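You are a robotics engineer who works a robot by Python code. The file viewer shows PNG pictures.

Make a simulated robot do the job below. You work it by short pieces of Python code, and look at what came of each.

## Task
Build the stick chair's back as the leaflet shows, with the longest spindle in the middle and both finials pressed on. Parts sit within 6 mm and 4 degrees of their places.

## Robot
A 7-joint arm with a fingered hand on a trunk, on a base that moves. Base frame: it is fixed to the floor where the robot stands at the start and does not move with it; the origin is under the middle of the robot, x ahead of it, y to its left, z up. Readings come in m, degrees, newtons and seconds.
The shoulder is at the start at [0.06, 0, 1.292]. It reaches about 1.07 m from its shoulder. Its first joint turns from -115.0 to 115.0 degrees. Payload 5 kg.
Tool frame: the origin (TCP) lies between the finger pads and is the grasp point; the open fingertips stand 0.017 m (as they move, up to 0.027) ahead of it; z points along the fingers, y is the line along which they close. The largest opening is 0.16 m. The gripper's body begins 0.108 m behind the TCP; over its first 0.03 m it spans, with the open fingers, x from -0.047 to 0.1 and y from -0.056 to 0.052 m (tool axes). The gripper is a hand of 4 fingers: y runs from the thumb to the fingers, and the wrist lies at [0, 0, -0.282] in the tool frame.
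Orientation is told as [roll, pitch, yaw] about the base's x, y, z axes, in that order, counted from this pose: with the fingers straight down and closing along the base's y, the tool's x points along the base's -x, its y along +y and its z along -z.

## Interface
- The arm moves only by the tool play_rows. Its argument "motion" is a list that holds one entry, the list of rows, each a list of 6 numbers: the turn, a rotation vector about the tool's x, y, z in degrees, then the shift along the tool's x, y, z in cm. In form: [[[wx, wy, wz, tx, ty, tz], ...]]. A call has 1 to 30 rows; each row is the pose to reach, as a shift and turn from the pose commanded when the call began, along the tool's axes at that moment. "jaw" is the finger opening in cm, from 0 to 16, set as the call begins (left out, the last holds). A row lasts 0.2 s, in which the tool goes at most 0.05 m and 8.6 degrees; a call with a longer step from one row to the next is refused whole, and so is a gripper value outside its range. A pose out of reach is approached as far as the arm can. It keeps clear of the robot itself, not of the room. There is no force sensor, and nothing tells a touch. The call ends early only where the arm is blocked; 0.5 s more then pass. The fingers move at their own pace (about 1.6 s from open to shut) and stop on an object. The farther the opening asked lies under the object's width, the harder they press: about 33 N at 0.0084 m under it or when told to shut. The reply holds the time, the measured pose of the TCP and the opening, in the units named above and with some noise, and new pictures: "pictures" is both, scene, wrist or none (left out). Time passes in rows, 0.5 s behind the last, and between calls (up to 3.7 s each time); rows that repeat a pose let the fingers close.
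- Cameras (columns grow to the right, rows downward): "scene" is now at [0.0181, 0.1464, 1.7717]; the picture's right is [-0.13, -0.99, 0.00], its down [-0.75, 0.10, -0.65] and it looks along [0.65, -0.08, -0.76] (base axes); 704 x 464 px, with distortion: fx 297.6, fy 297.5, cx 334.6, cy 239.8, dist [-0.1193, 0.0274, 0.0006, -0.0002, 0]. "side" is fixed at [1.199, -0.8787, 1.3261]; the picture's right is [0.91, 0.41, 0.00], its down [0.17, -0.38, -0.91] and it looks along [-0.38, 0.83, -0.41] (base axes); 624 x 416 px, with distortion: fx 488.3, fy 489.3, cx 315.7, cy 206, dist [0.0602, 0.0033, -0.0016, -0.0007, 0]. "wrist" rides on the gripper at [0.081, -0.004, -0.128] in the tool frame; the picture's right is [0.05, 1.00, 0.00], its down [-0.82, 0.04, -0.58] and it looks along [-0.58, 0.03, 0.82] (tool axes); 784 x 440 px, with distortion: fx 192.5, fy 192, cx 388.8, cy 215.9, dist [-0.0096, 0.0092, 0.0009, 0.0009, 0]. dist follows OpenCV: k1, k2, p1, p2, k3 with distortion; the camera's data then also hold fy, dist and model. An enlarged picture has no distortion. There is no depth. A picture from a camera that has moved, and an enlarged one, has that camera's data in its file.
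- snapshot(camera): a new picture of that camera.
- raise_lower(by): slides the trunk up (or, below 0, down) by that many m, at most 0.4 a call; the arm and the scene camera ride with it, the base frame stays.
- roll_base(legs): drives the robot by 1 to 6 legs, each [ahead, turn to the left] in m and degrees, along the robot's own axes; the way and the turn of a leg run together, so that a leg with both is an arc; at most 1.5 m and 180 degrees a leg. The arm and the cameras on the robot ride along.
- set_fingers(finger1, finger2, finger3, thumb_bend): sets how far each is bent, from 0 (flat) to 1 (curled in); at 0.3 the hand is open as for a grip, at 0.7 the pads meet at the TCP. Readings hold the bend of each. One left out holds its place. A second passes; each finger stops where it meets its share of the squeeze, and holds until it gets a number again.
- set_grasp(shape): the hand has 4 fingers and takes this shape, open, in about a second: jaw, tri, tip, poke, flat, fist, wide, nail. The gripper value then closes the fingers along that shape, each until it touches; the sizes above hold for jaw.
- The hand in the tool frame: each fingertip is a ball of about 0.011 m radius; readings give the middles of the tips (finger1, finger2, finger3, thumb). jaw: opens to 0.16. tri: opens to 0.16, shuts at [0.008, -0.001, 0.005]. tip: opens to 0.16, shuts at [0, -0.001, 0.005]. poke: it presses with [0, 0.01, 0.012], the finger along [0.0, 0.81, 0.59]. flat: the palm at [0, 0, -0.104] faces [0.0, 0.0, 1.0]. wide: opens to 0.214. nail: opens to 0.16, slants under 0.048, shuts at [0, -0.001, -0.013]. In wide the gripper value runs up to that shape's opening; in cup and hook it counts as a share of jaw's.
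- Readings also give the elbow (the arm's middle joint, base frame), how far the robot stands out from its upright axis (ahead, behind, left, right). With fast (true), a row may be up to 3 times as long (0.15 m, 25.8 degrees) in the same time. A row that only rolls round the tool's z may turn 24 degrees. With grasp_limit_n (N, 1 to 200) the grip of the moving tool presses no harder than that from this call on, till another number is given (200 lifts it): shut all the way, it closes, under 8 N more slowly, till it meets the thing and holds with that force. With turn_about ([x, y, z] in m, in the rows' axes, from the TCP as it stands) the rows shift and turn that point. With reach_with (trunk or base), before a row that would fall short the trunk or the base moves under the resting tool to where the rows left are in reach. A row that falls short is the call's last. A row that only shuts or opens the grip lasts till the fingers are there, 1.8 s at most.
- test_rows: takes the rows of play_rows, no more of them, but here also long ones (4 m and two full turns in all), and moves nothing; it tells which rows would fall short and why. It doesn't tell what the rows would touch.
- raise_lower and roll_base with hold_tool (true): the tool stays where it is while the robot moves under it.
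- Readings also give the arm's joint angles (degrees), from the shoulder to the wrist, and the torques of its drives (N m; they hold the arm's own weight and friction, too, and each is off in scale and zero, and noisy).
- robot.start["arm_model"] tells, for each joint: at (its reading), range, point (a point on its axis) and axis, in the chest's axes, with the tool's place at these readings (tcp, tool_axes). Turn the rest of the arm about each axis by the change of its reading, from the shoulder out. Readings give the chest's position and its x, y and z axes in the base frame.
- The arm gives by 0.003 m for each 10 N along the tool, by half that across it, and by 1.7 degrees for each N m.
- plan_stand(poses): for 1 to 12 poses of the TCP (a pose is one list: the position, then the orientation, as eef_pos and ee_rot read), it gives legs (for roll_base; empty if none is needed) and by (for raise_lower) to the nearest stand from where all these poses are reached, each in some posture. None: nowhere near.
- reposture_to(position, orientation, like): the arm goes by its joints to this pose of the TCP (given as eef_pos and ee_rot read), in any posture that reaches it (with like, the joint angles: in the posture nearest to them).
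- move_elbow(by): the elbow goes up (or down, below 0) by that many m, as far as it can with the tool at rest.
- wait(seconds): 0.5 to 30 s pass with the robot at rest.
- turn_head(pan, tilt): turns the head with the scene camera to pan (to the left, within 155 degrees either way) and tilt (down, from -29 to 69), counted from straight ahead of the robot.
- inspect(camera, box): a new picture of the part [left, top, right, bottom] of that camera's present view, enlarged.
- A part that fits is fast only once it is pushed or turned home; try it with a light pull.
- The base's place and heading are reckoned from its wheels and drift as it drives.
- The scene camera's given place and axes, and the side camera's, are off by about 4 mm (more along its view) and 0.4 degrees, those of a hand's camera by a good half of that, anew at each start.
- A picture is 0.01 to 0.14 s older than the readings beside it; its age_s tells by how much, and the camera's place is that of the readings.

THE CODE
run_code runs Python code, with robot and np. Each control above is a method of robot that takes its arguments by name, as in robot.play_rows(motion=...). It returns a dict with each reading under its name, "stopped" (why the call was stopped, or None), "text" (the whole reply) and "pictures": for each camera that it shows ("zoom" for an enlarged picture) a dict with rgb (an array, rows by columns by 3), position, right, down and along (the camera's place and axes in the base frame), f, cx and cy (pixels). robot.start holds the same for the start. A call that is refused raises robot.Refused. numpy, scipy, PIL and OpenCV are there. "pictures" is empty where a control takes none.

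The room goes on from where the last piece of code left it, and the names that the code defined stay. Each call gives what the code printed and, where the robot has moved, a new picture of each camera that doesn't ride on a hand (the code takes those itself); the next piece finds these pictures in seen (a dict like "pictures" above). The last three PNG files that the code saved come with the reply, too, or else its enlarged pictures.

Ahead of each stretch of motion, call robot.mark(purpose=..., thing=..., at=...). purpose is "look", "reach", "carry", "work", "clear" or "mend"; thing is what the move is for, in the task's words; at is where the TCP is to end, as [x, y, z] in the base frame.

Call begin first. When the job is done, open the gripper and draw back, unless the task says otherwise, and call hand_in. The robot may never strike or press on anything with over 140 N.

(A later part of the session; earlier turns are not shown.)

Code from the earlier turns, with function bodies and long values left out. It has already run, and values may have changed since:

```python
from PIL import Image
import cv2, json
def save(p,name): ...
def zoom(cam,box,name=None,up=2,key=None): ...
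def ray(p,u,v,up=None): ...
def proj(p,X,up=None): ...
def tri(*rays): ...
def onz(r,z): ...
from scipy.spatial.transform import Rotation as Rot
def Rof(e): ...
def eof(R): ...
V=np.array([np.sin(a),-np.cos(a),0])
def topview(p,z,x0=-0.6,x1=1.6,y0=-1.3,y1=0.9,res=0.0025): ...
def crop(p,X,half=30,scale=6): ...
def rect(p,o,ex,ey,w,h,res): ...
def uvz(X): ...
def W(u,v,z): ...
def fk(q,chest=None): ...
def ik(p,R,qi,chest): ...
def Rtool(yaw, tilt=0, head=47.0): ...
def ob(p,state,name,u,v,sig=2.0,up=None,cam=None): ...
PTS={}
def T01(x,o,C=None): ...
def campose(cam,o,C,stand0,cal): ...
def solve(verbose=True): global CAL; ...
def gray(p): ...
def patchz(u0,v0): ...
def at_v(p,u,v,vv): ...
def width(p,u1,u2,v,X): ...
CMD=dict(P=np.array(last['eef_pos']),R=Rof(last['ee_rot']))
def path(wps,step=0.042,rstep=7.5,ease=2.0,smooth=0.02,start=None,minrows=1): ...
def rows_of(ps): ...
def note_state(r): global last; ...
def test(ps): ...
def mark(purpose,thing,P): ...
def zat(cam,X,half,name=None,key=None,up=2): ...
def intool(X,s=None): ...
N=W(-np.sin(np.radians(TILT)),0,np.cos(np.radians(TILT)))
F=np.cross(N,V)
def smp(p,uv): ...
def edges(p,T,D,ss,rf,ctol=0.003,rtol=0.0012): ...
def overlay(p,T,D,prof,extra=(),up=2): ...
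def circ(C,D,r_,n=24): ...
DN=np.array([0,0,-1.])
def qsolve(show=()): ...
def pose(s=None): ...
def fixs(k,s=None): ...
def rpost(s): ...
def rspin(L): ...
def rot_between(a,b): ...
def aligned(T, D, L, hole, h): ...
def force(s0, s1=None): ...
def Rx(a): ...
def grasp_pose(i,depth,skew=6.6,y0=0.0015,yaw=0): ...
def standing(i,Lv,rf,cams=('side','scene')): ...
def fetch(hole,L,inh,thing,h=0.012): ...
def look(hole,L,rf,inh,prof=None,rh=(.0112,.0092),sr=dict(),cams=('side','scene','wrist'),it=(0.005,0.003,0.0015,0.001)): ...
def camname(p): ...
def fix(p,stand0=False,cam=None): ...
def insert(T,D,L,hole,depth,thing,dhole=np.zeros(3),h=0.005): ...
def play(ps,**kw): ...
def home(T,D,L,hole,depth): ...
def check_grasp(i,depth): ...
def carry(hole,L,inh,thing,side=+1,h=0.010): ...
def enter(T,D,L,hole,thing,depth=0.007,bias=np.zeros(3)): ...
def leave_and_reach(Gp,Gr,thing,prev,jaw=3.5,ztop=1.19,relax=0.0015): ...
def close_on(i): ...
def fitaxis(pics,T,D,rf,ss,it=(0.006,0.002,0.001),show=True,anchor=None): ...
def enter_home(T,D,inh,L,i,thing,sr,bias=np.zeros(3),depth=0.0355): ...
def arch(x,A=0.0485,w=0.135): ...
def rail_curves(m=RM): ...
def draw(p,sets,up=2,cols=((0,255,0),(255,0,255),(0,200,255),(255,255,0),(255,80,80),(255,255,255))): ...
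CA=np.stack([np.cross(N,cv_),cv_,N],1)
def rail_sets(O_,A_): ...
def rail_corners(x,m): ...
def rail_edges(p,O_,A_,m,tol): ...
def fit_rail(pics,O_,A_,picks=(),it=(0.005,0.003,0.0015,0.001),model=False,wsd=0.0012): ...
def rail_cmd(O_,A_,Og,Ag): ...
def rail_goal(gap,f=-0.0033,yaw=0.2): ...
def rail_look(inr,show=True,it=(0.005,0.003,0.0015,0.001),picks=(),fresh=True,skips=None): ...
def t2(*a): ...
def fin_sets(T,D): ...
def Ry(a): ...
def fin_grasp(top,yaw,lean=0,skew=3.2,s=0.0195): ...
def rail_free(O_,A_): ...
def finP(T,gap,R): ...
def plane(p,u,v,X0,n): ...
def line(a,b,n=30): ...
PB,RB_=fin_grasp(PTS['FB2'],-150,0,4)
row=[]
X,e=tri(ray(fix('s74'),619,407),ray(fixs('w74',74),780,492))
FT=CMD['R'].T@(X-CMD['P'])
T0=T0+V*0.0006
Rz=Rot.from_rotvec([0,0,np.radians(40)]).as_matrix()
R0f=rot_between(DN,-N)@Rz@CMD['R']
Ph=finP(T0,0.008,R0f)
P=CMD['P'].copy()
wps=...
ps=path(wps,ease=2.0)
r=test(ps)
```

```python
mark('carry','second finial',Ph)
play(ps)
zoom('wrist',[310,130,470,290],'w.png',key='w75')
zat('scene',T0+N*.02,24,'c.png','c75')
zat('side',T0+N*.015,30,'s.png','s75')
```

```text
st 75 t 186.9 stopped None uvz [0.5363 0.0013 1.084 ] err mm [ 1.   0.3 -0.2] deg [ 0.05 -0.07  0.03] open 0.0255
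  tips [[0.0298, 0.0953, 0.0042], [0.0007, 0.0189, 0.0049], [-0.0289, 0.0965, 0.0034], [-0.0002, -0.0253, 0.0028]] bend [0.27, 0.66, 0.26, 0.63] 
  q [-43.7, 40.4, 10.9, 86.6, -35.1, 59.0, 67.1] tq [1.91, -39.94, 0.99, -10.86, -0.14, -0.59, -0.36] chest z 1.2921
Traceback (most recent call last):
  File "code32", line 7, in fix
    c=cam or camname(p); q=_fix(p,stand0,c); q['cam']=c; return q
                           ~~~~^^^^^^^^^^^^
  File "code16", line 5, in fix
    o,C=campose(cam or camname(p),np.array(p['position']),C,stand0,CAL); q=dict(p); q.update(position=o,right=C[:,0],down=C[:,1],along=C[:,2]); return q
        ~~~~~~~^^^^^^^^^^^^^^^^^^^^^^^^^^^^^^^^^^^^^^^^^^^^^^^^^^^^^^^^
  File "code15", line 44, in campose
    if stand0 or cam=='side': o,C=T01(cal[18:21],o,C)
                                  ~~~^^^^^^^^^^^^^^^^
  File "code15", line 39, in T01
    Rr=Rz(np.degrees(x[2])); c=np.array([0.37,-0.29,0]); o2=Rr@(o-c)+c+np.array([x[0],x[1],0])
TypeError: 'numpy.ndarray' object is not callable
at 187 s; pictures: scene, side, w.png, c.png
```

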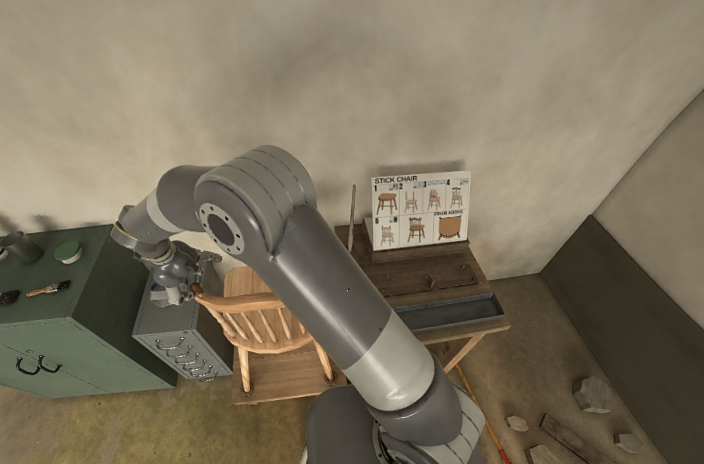

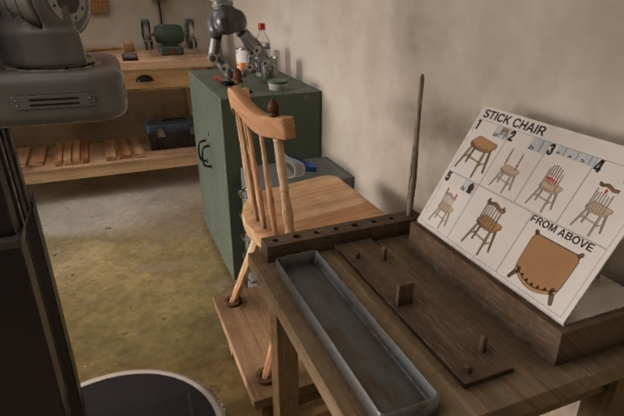

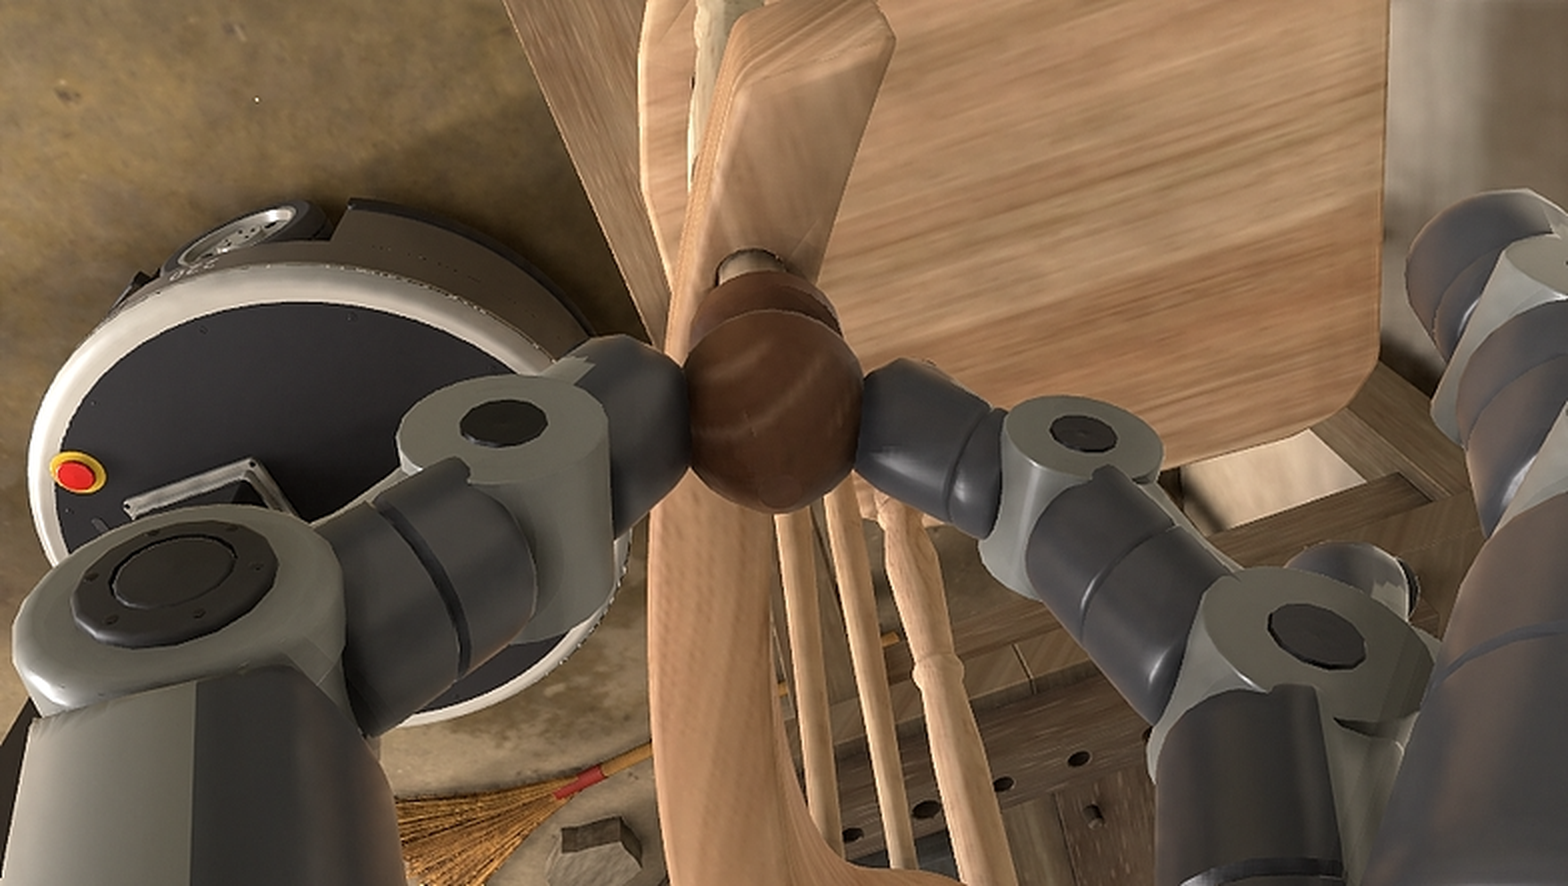

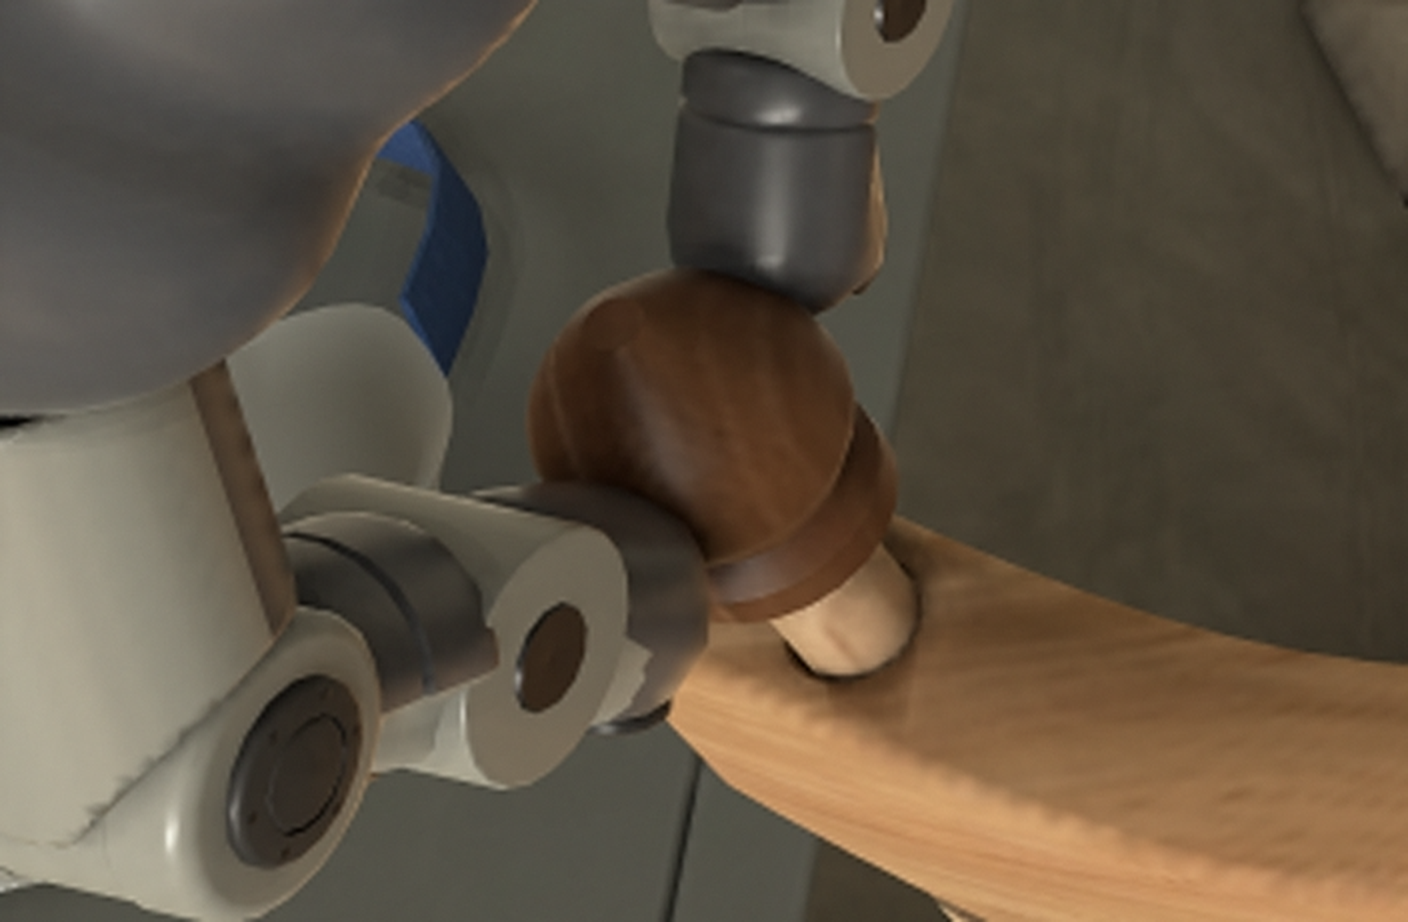

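```python
def Rz(a): return Rot.from_rotvec([0,0,np.radians(a)]).as_matrix()
zat('side',T0+N*.02,30,'s.png','s75')
s=fix('s75'); c=fix('c75')
Tp=CMD['P']+CMD['R']@FT
ten=[np.vstack([circ(T0-N*s_,N,r,24) for s_,r in ((0,0.0035),(0.02,0.0064))])]
b=draw(s,fin_sets(Tp,-N)+ten); cc=draw(c,fin_sets(Tp,-N)+ten)
Image.fromarray(np.hstack([b[120:720,350:900],cc[150:750,450:1000]])).save('a.png')
```

```text
at 187 s; pictures: s.png, a.png
```

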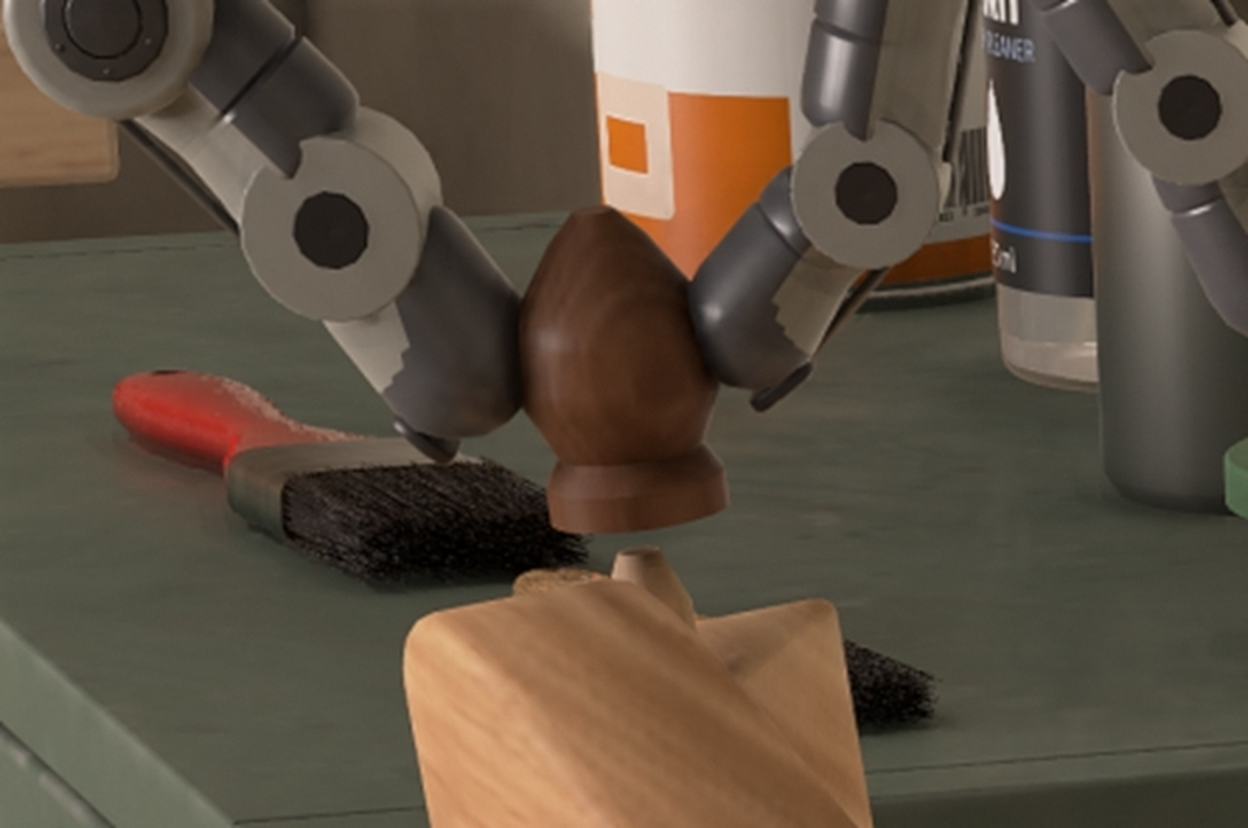

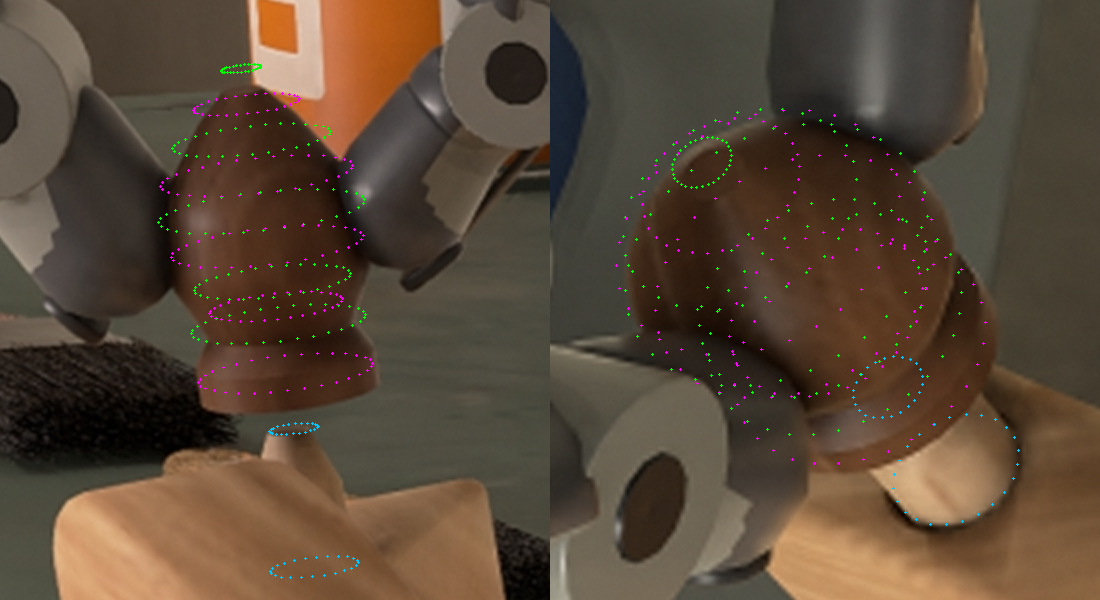

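```python
X,e=tri(ray(s,591,210),ray(c,612,325)); print(((X-T0)@CA*1000).round(1),e)
B=plane(s,640,515,X,V); print('base',((B-T0)@CA*1000).round(1),'tip',((plane(s,640,551,T0,V)-T0)@CA*1000).round(1))
D=B-X; D/=np.linalg.norm(D); print(np.degrees(D@CA))
b=draw(s,fin_sets(X,D)+ten); cc=draw(c,fin_sets(X,D)+ten)
Image.fromarray(np.hstack([b[120:720,350:900],cc[150:750,450:1000]])).save('a.png')
```

```text
[-0.2 -0.  48.1] [0.2, 0.2]
base [ 0.2 -0.   4.7] tip [-0.6 -0.  -0.3]
[  0.5004   0.002  -57.2936]
at 187 s; pictures: a.png
```

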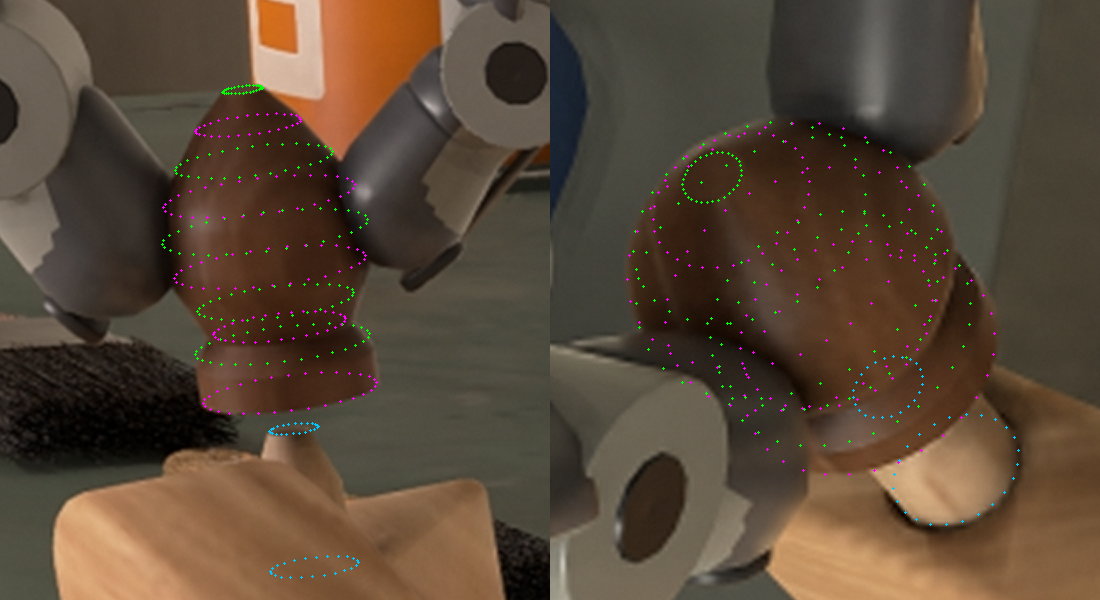

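```python
P=CMD['P'].copy(); Pc=P-F*0.0006
mark('work','second finial',Pc-N*0.025)
play(path([(Pc-N*0.003,None,0.004),(Pc-N*0.0175,None,0.005)],ease=1.0)); force(75)
zat('scene',T0+N*.02,24,'c.png','c76')
zat('side',T0+N*.02,30,'s.png','s76')
```

```text
st 76 t 188.4 stopped None uvz [0.5367 0.0009 1.0651] err mm [ 0.4 -0.2 -1.6] deg [ 0.09 -0.17  0.03] open 0.0255
  tips [[0.0298, 0.0953, 0.0042], [0.0007, 0.0189, 0.0049], [-0.0289, 0.0965, 0.0034], [-0.0002, -0.0253, 0.0028]] bend [0.27, 0.66, 0.26, 0.63] 
  q [-43.8, 41.9, 10.6, 86.9, -34.9, 56.9, 68.2] tq [0.88, -38.52, 0.75, -11.39, -0.27, -0.58, -0.32] chest z 1.2921
  give f,v,n mm [-0.7 -0.4 -1.4] dtq [-1.03  1.42 -0.24 -0.53 -0.13  0.01  0.04]
at 188 s; pictures: scene, side, c.png, s.png
```

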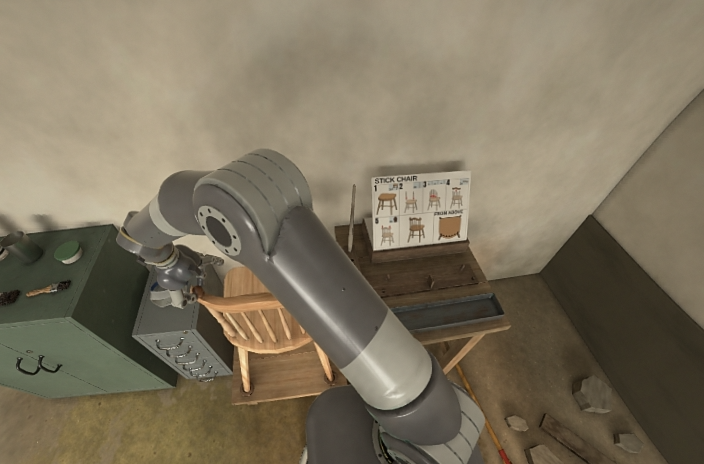

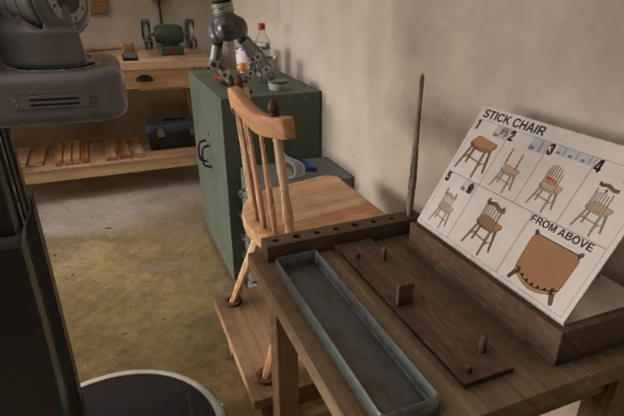

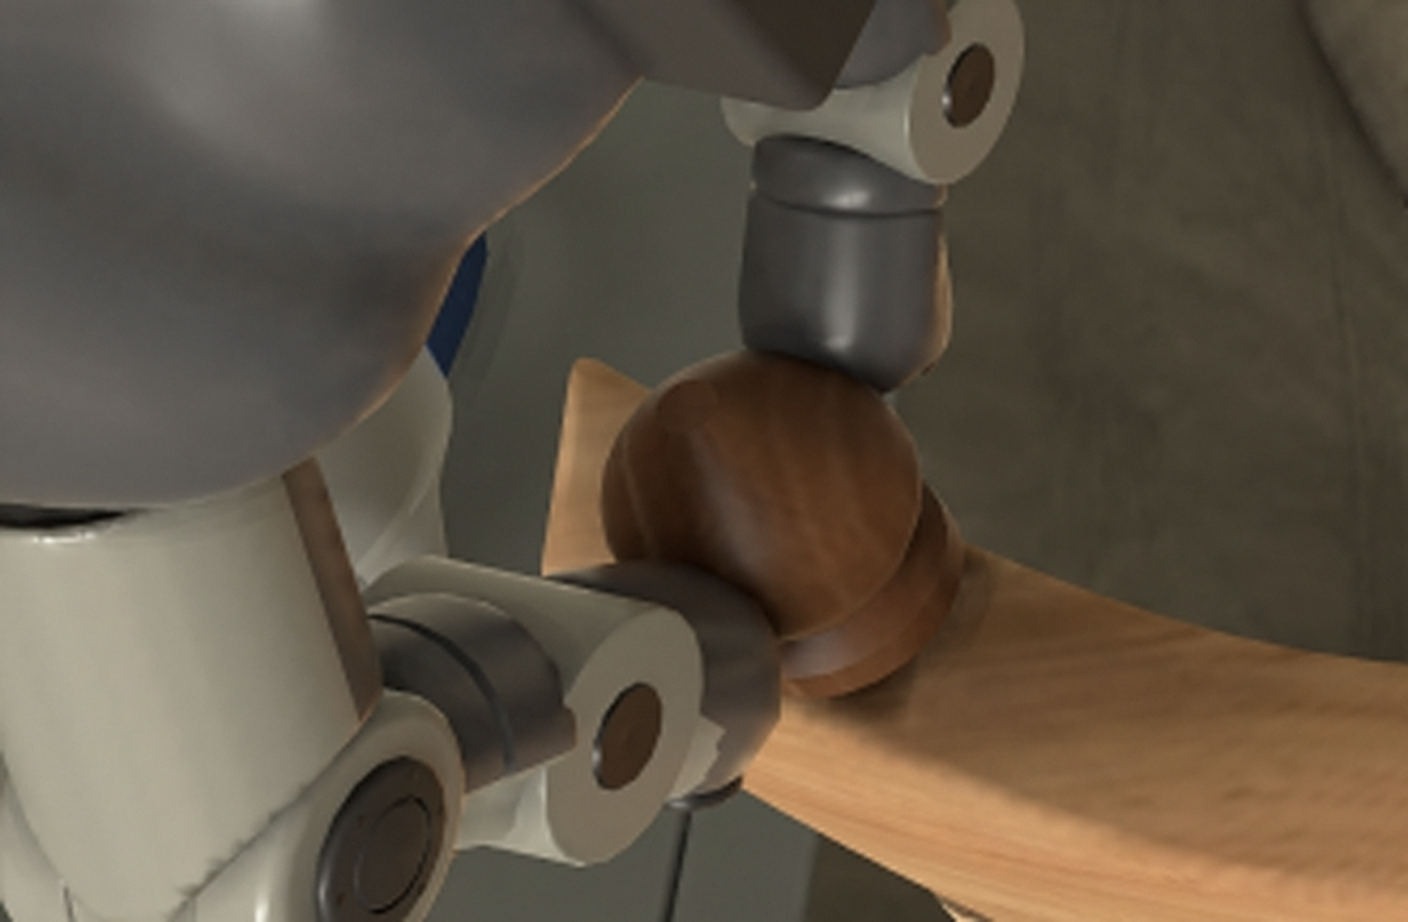

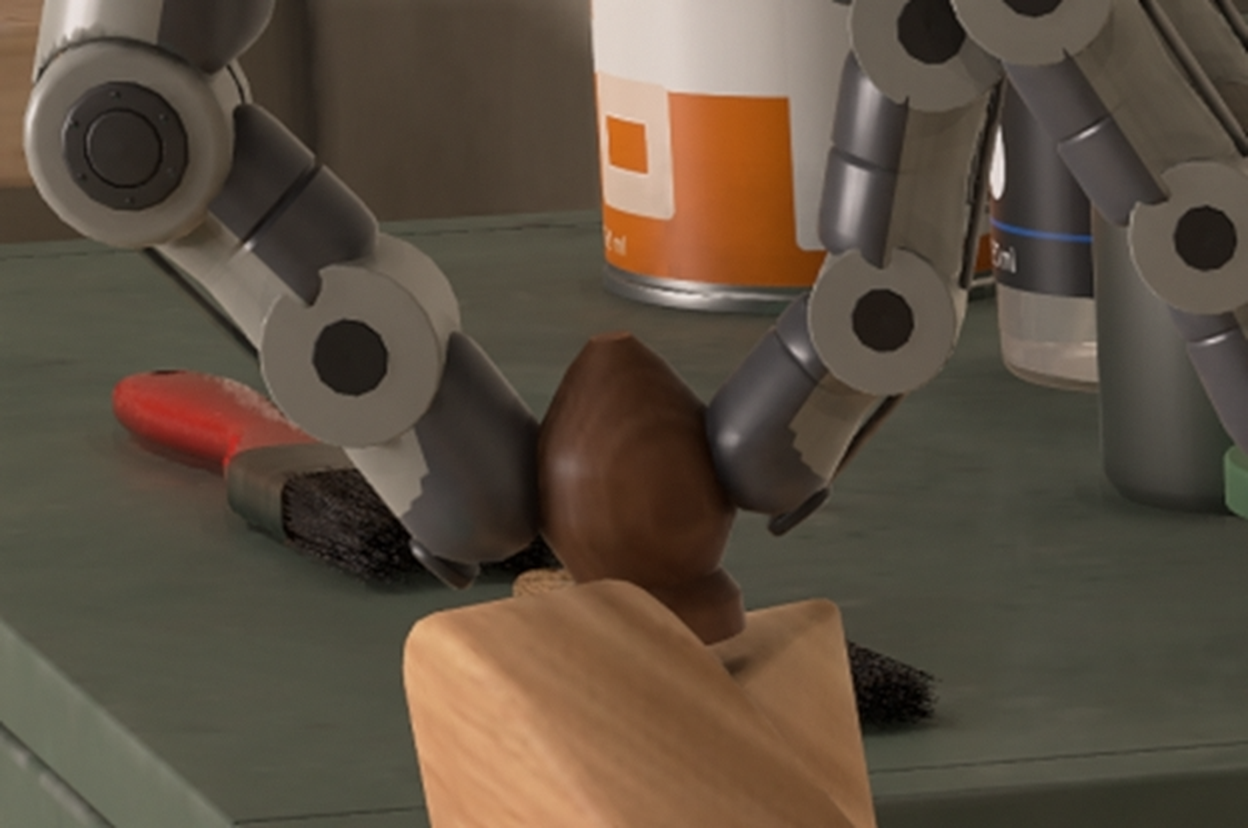

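```python
print('top',((plane(fix('s76'),611,337,T0,V)-T0)@CA*1000).round(1))
P=CMD['P'].copy()
play(path([(P-N*0.004+F*0.0035,None,0.004),(P-N*0.018+F*0.0035,None,0.003)],ease=1.0)); force(76)
zat('scene',T0+N*.02,24,'c.png','c77')
zat('side',T0+N*.02,30,'s.png','s77')
zoom('wrist',[310,130,470,290],'w.png',key='w77')
```

```text
top [-0.2 -0.  30.1]
st 77 t 190.0 stopped None uvz [ 0.5416 -0.0004  1.0595] err mm [ 0.2 -1.5 10.4] deg [0.52 0.1  0.13] open 0.0262
  tips [[0.0298, 0.0953, 0.0042], [0.0007, 0.0189, 0.0049], [-0.0295, 0.0946, 0.0044], [0.0, -0.0244, 0.0016]] bend [0.27, 0.66, 0.27, 0.63] 
  q [-43.7, 43.1, 10.4, 86.1, -34.9, 56.0, 68.3] tq [2.35, -22.91, 0.1, -4.14, -0.01, -0.22, -0.36] chest z 1.2923
  give f,v,n mm [ 0.9 -1.3 12. ] dtq [ 1.47 15.61 -0.65  7.25  0.26  0.36 -0.04]
at 190 s; pictures: scene, side, c.png, s.png, w.png
```

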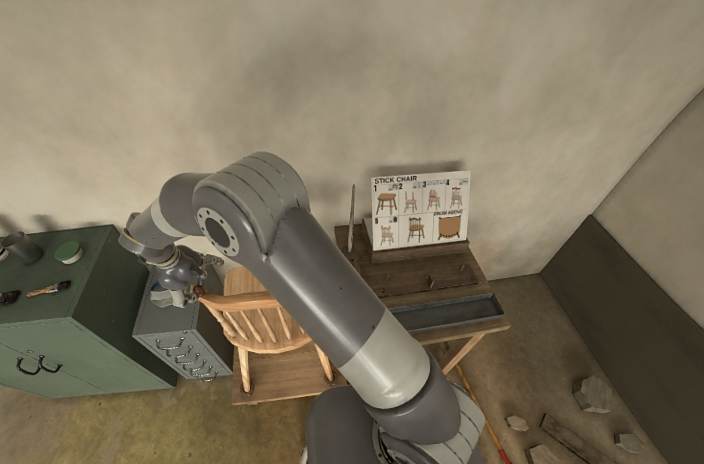

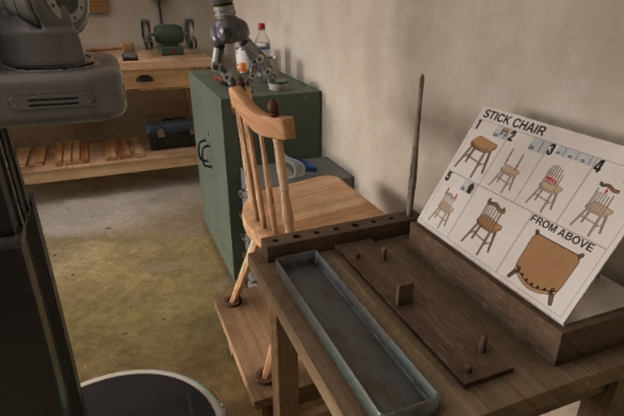

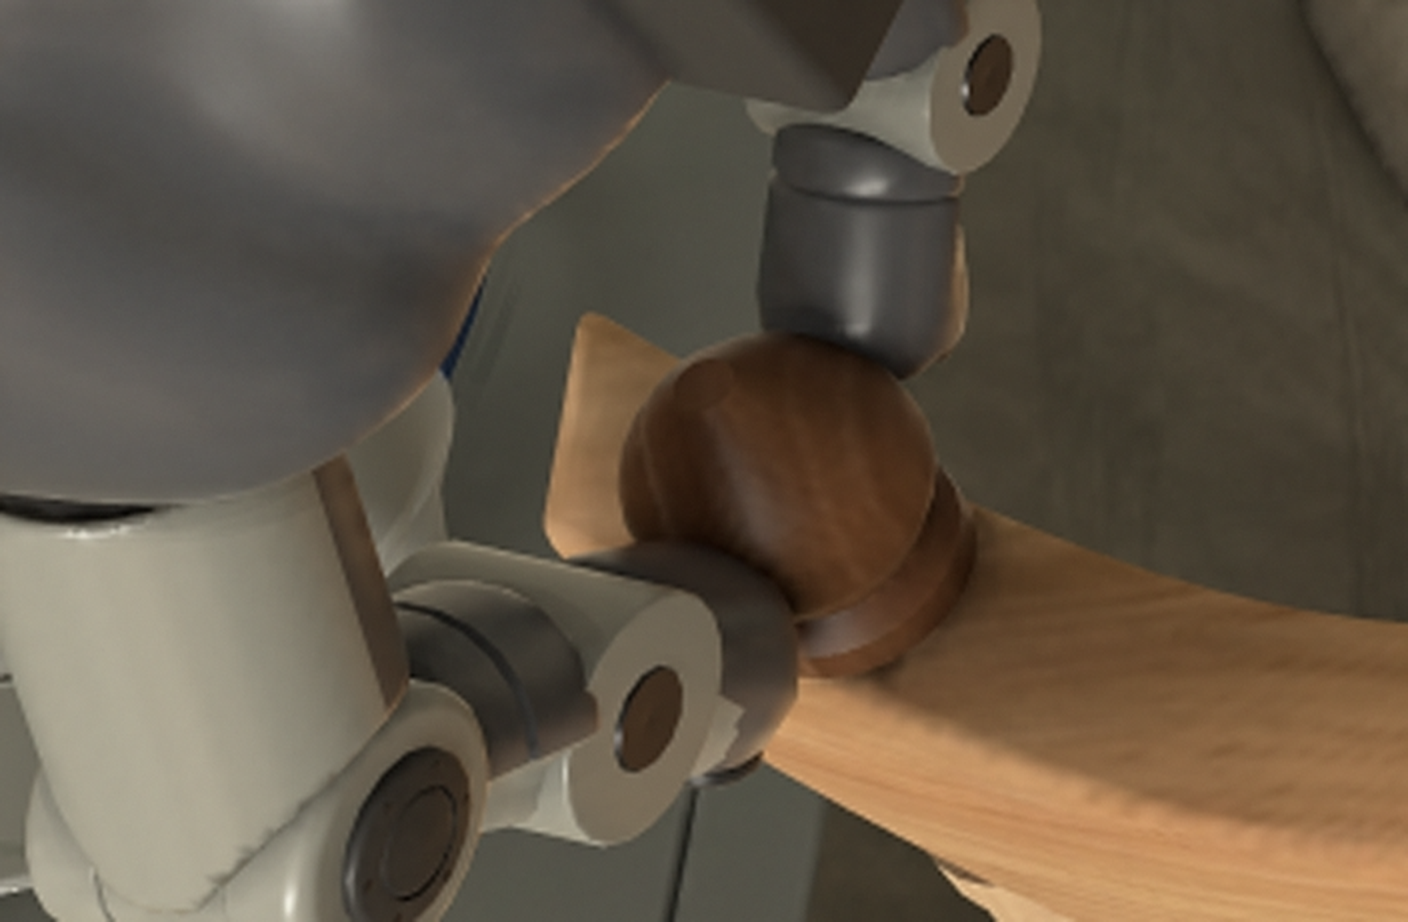

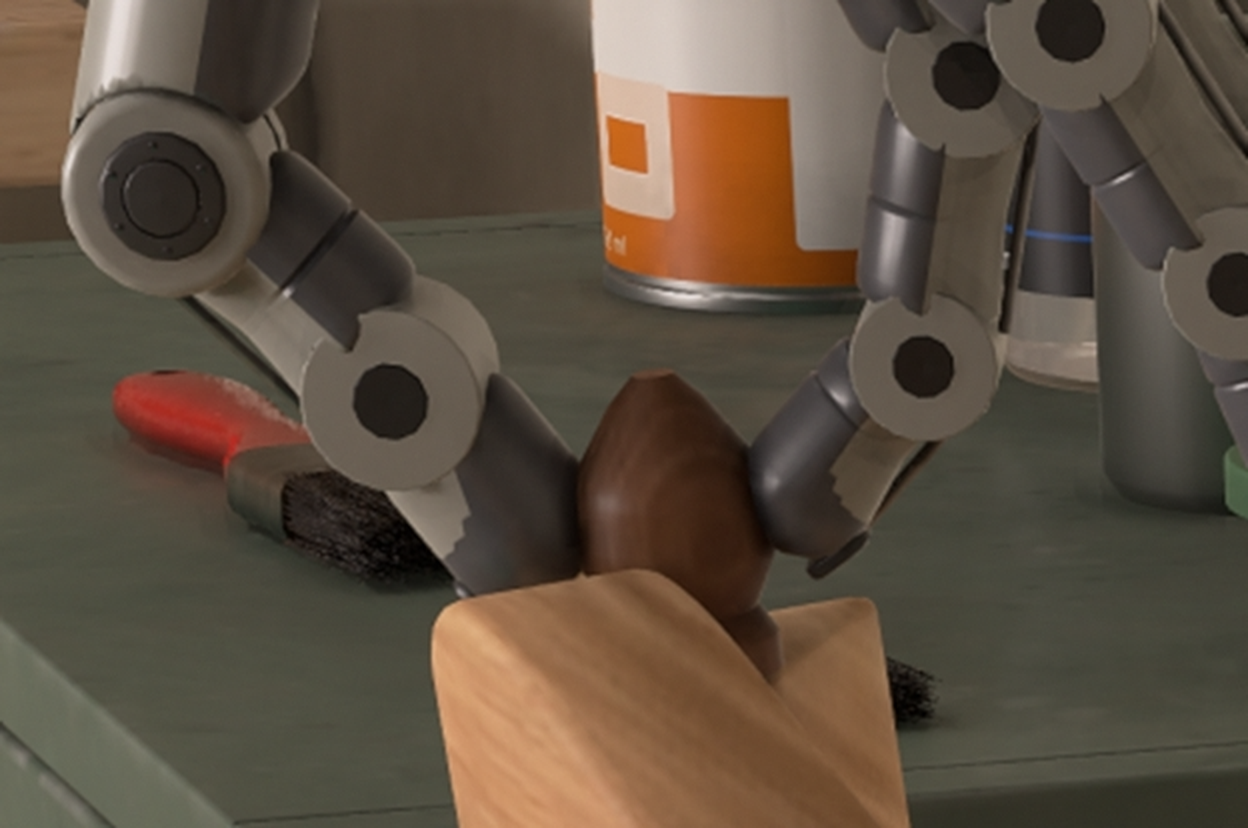

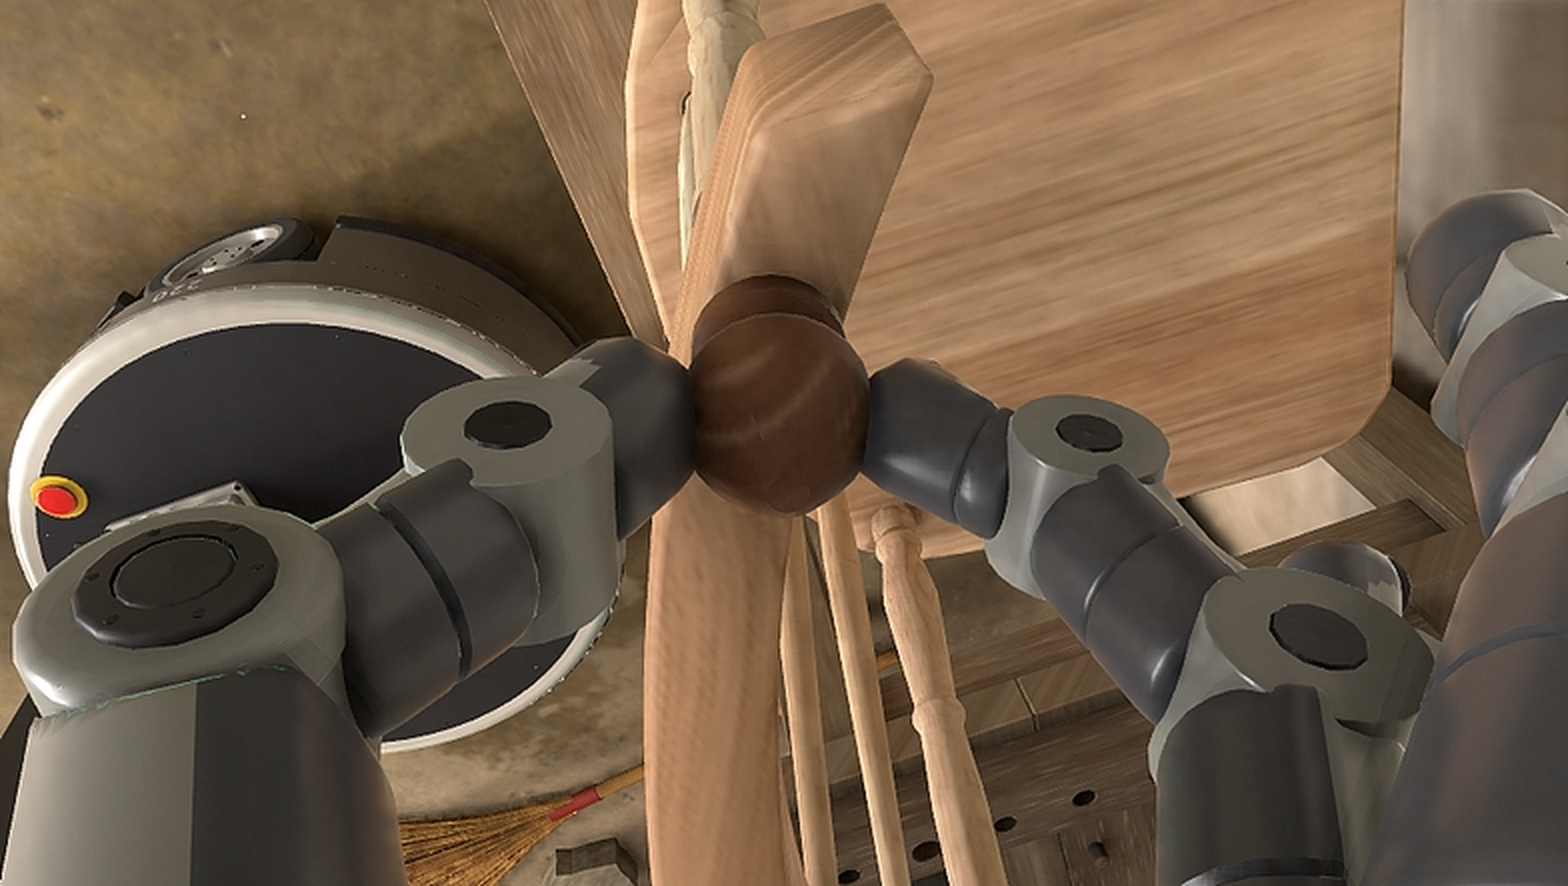

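```python
X,e=tri(ray(fix('s77'),654,374),ray(fix('c77'),703,384)); print('top',((X-T0)@CA*1000).round(1),e)
P=CMD['P'].copy()
play(path([(P+N*0.0152,None,0.005)],ease=0.5)); force(76)
zat('scene',T0+N*.02,24,'c.png','c78')
zat('side',T0+N*.02,30,'s.png','s78')
zoom('wrist',[310,130,470,290],'w.png',key='w78')
```

```text
top [ 5.3 -0.1 24.1] [0.1, 0.1]
st 78 t 191.3 stopped None uvz [0.5409 0.0003 1.0609] err mm [ 0.9 -0.8 -3.3] deg [ 0.09 -0.17  0.03] open 0.0253
  tips [[0.0298, 0.0953, 0.0042], [0.0007, 0.0189, 0.0049], [-0.0295, 0.0946, 0.0044], [0.0004, -0.0254, 0.0022]] bend [0.27, 0.66, 0.27, 0.63] 
  q [-43.8, 42.5, 10.4, 86.3, -34.8, 56.8, 67.9] tq [1.13, -43.1, 1.28, -12.32, -0.34, -0.64, -0.29] chest z 1.2931
  give f,v,n mm [ 0.3 -0.6 -1.8] dtq [ 0.25 -4.58  0.53 -0.93 -0.07 -0.06  0.03]
at 191 s; pictures: scene, side, c.png, s.png, w.png
```

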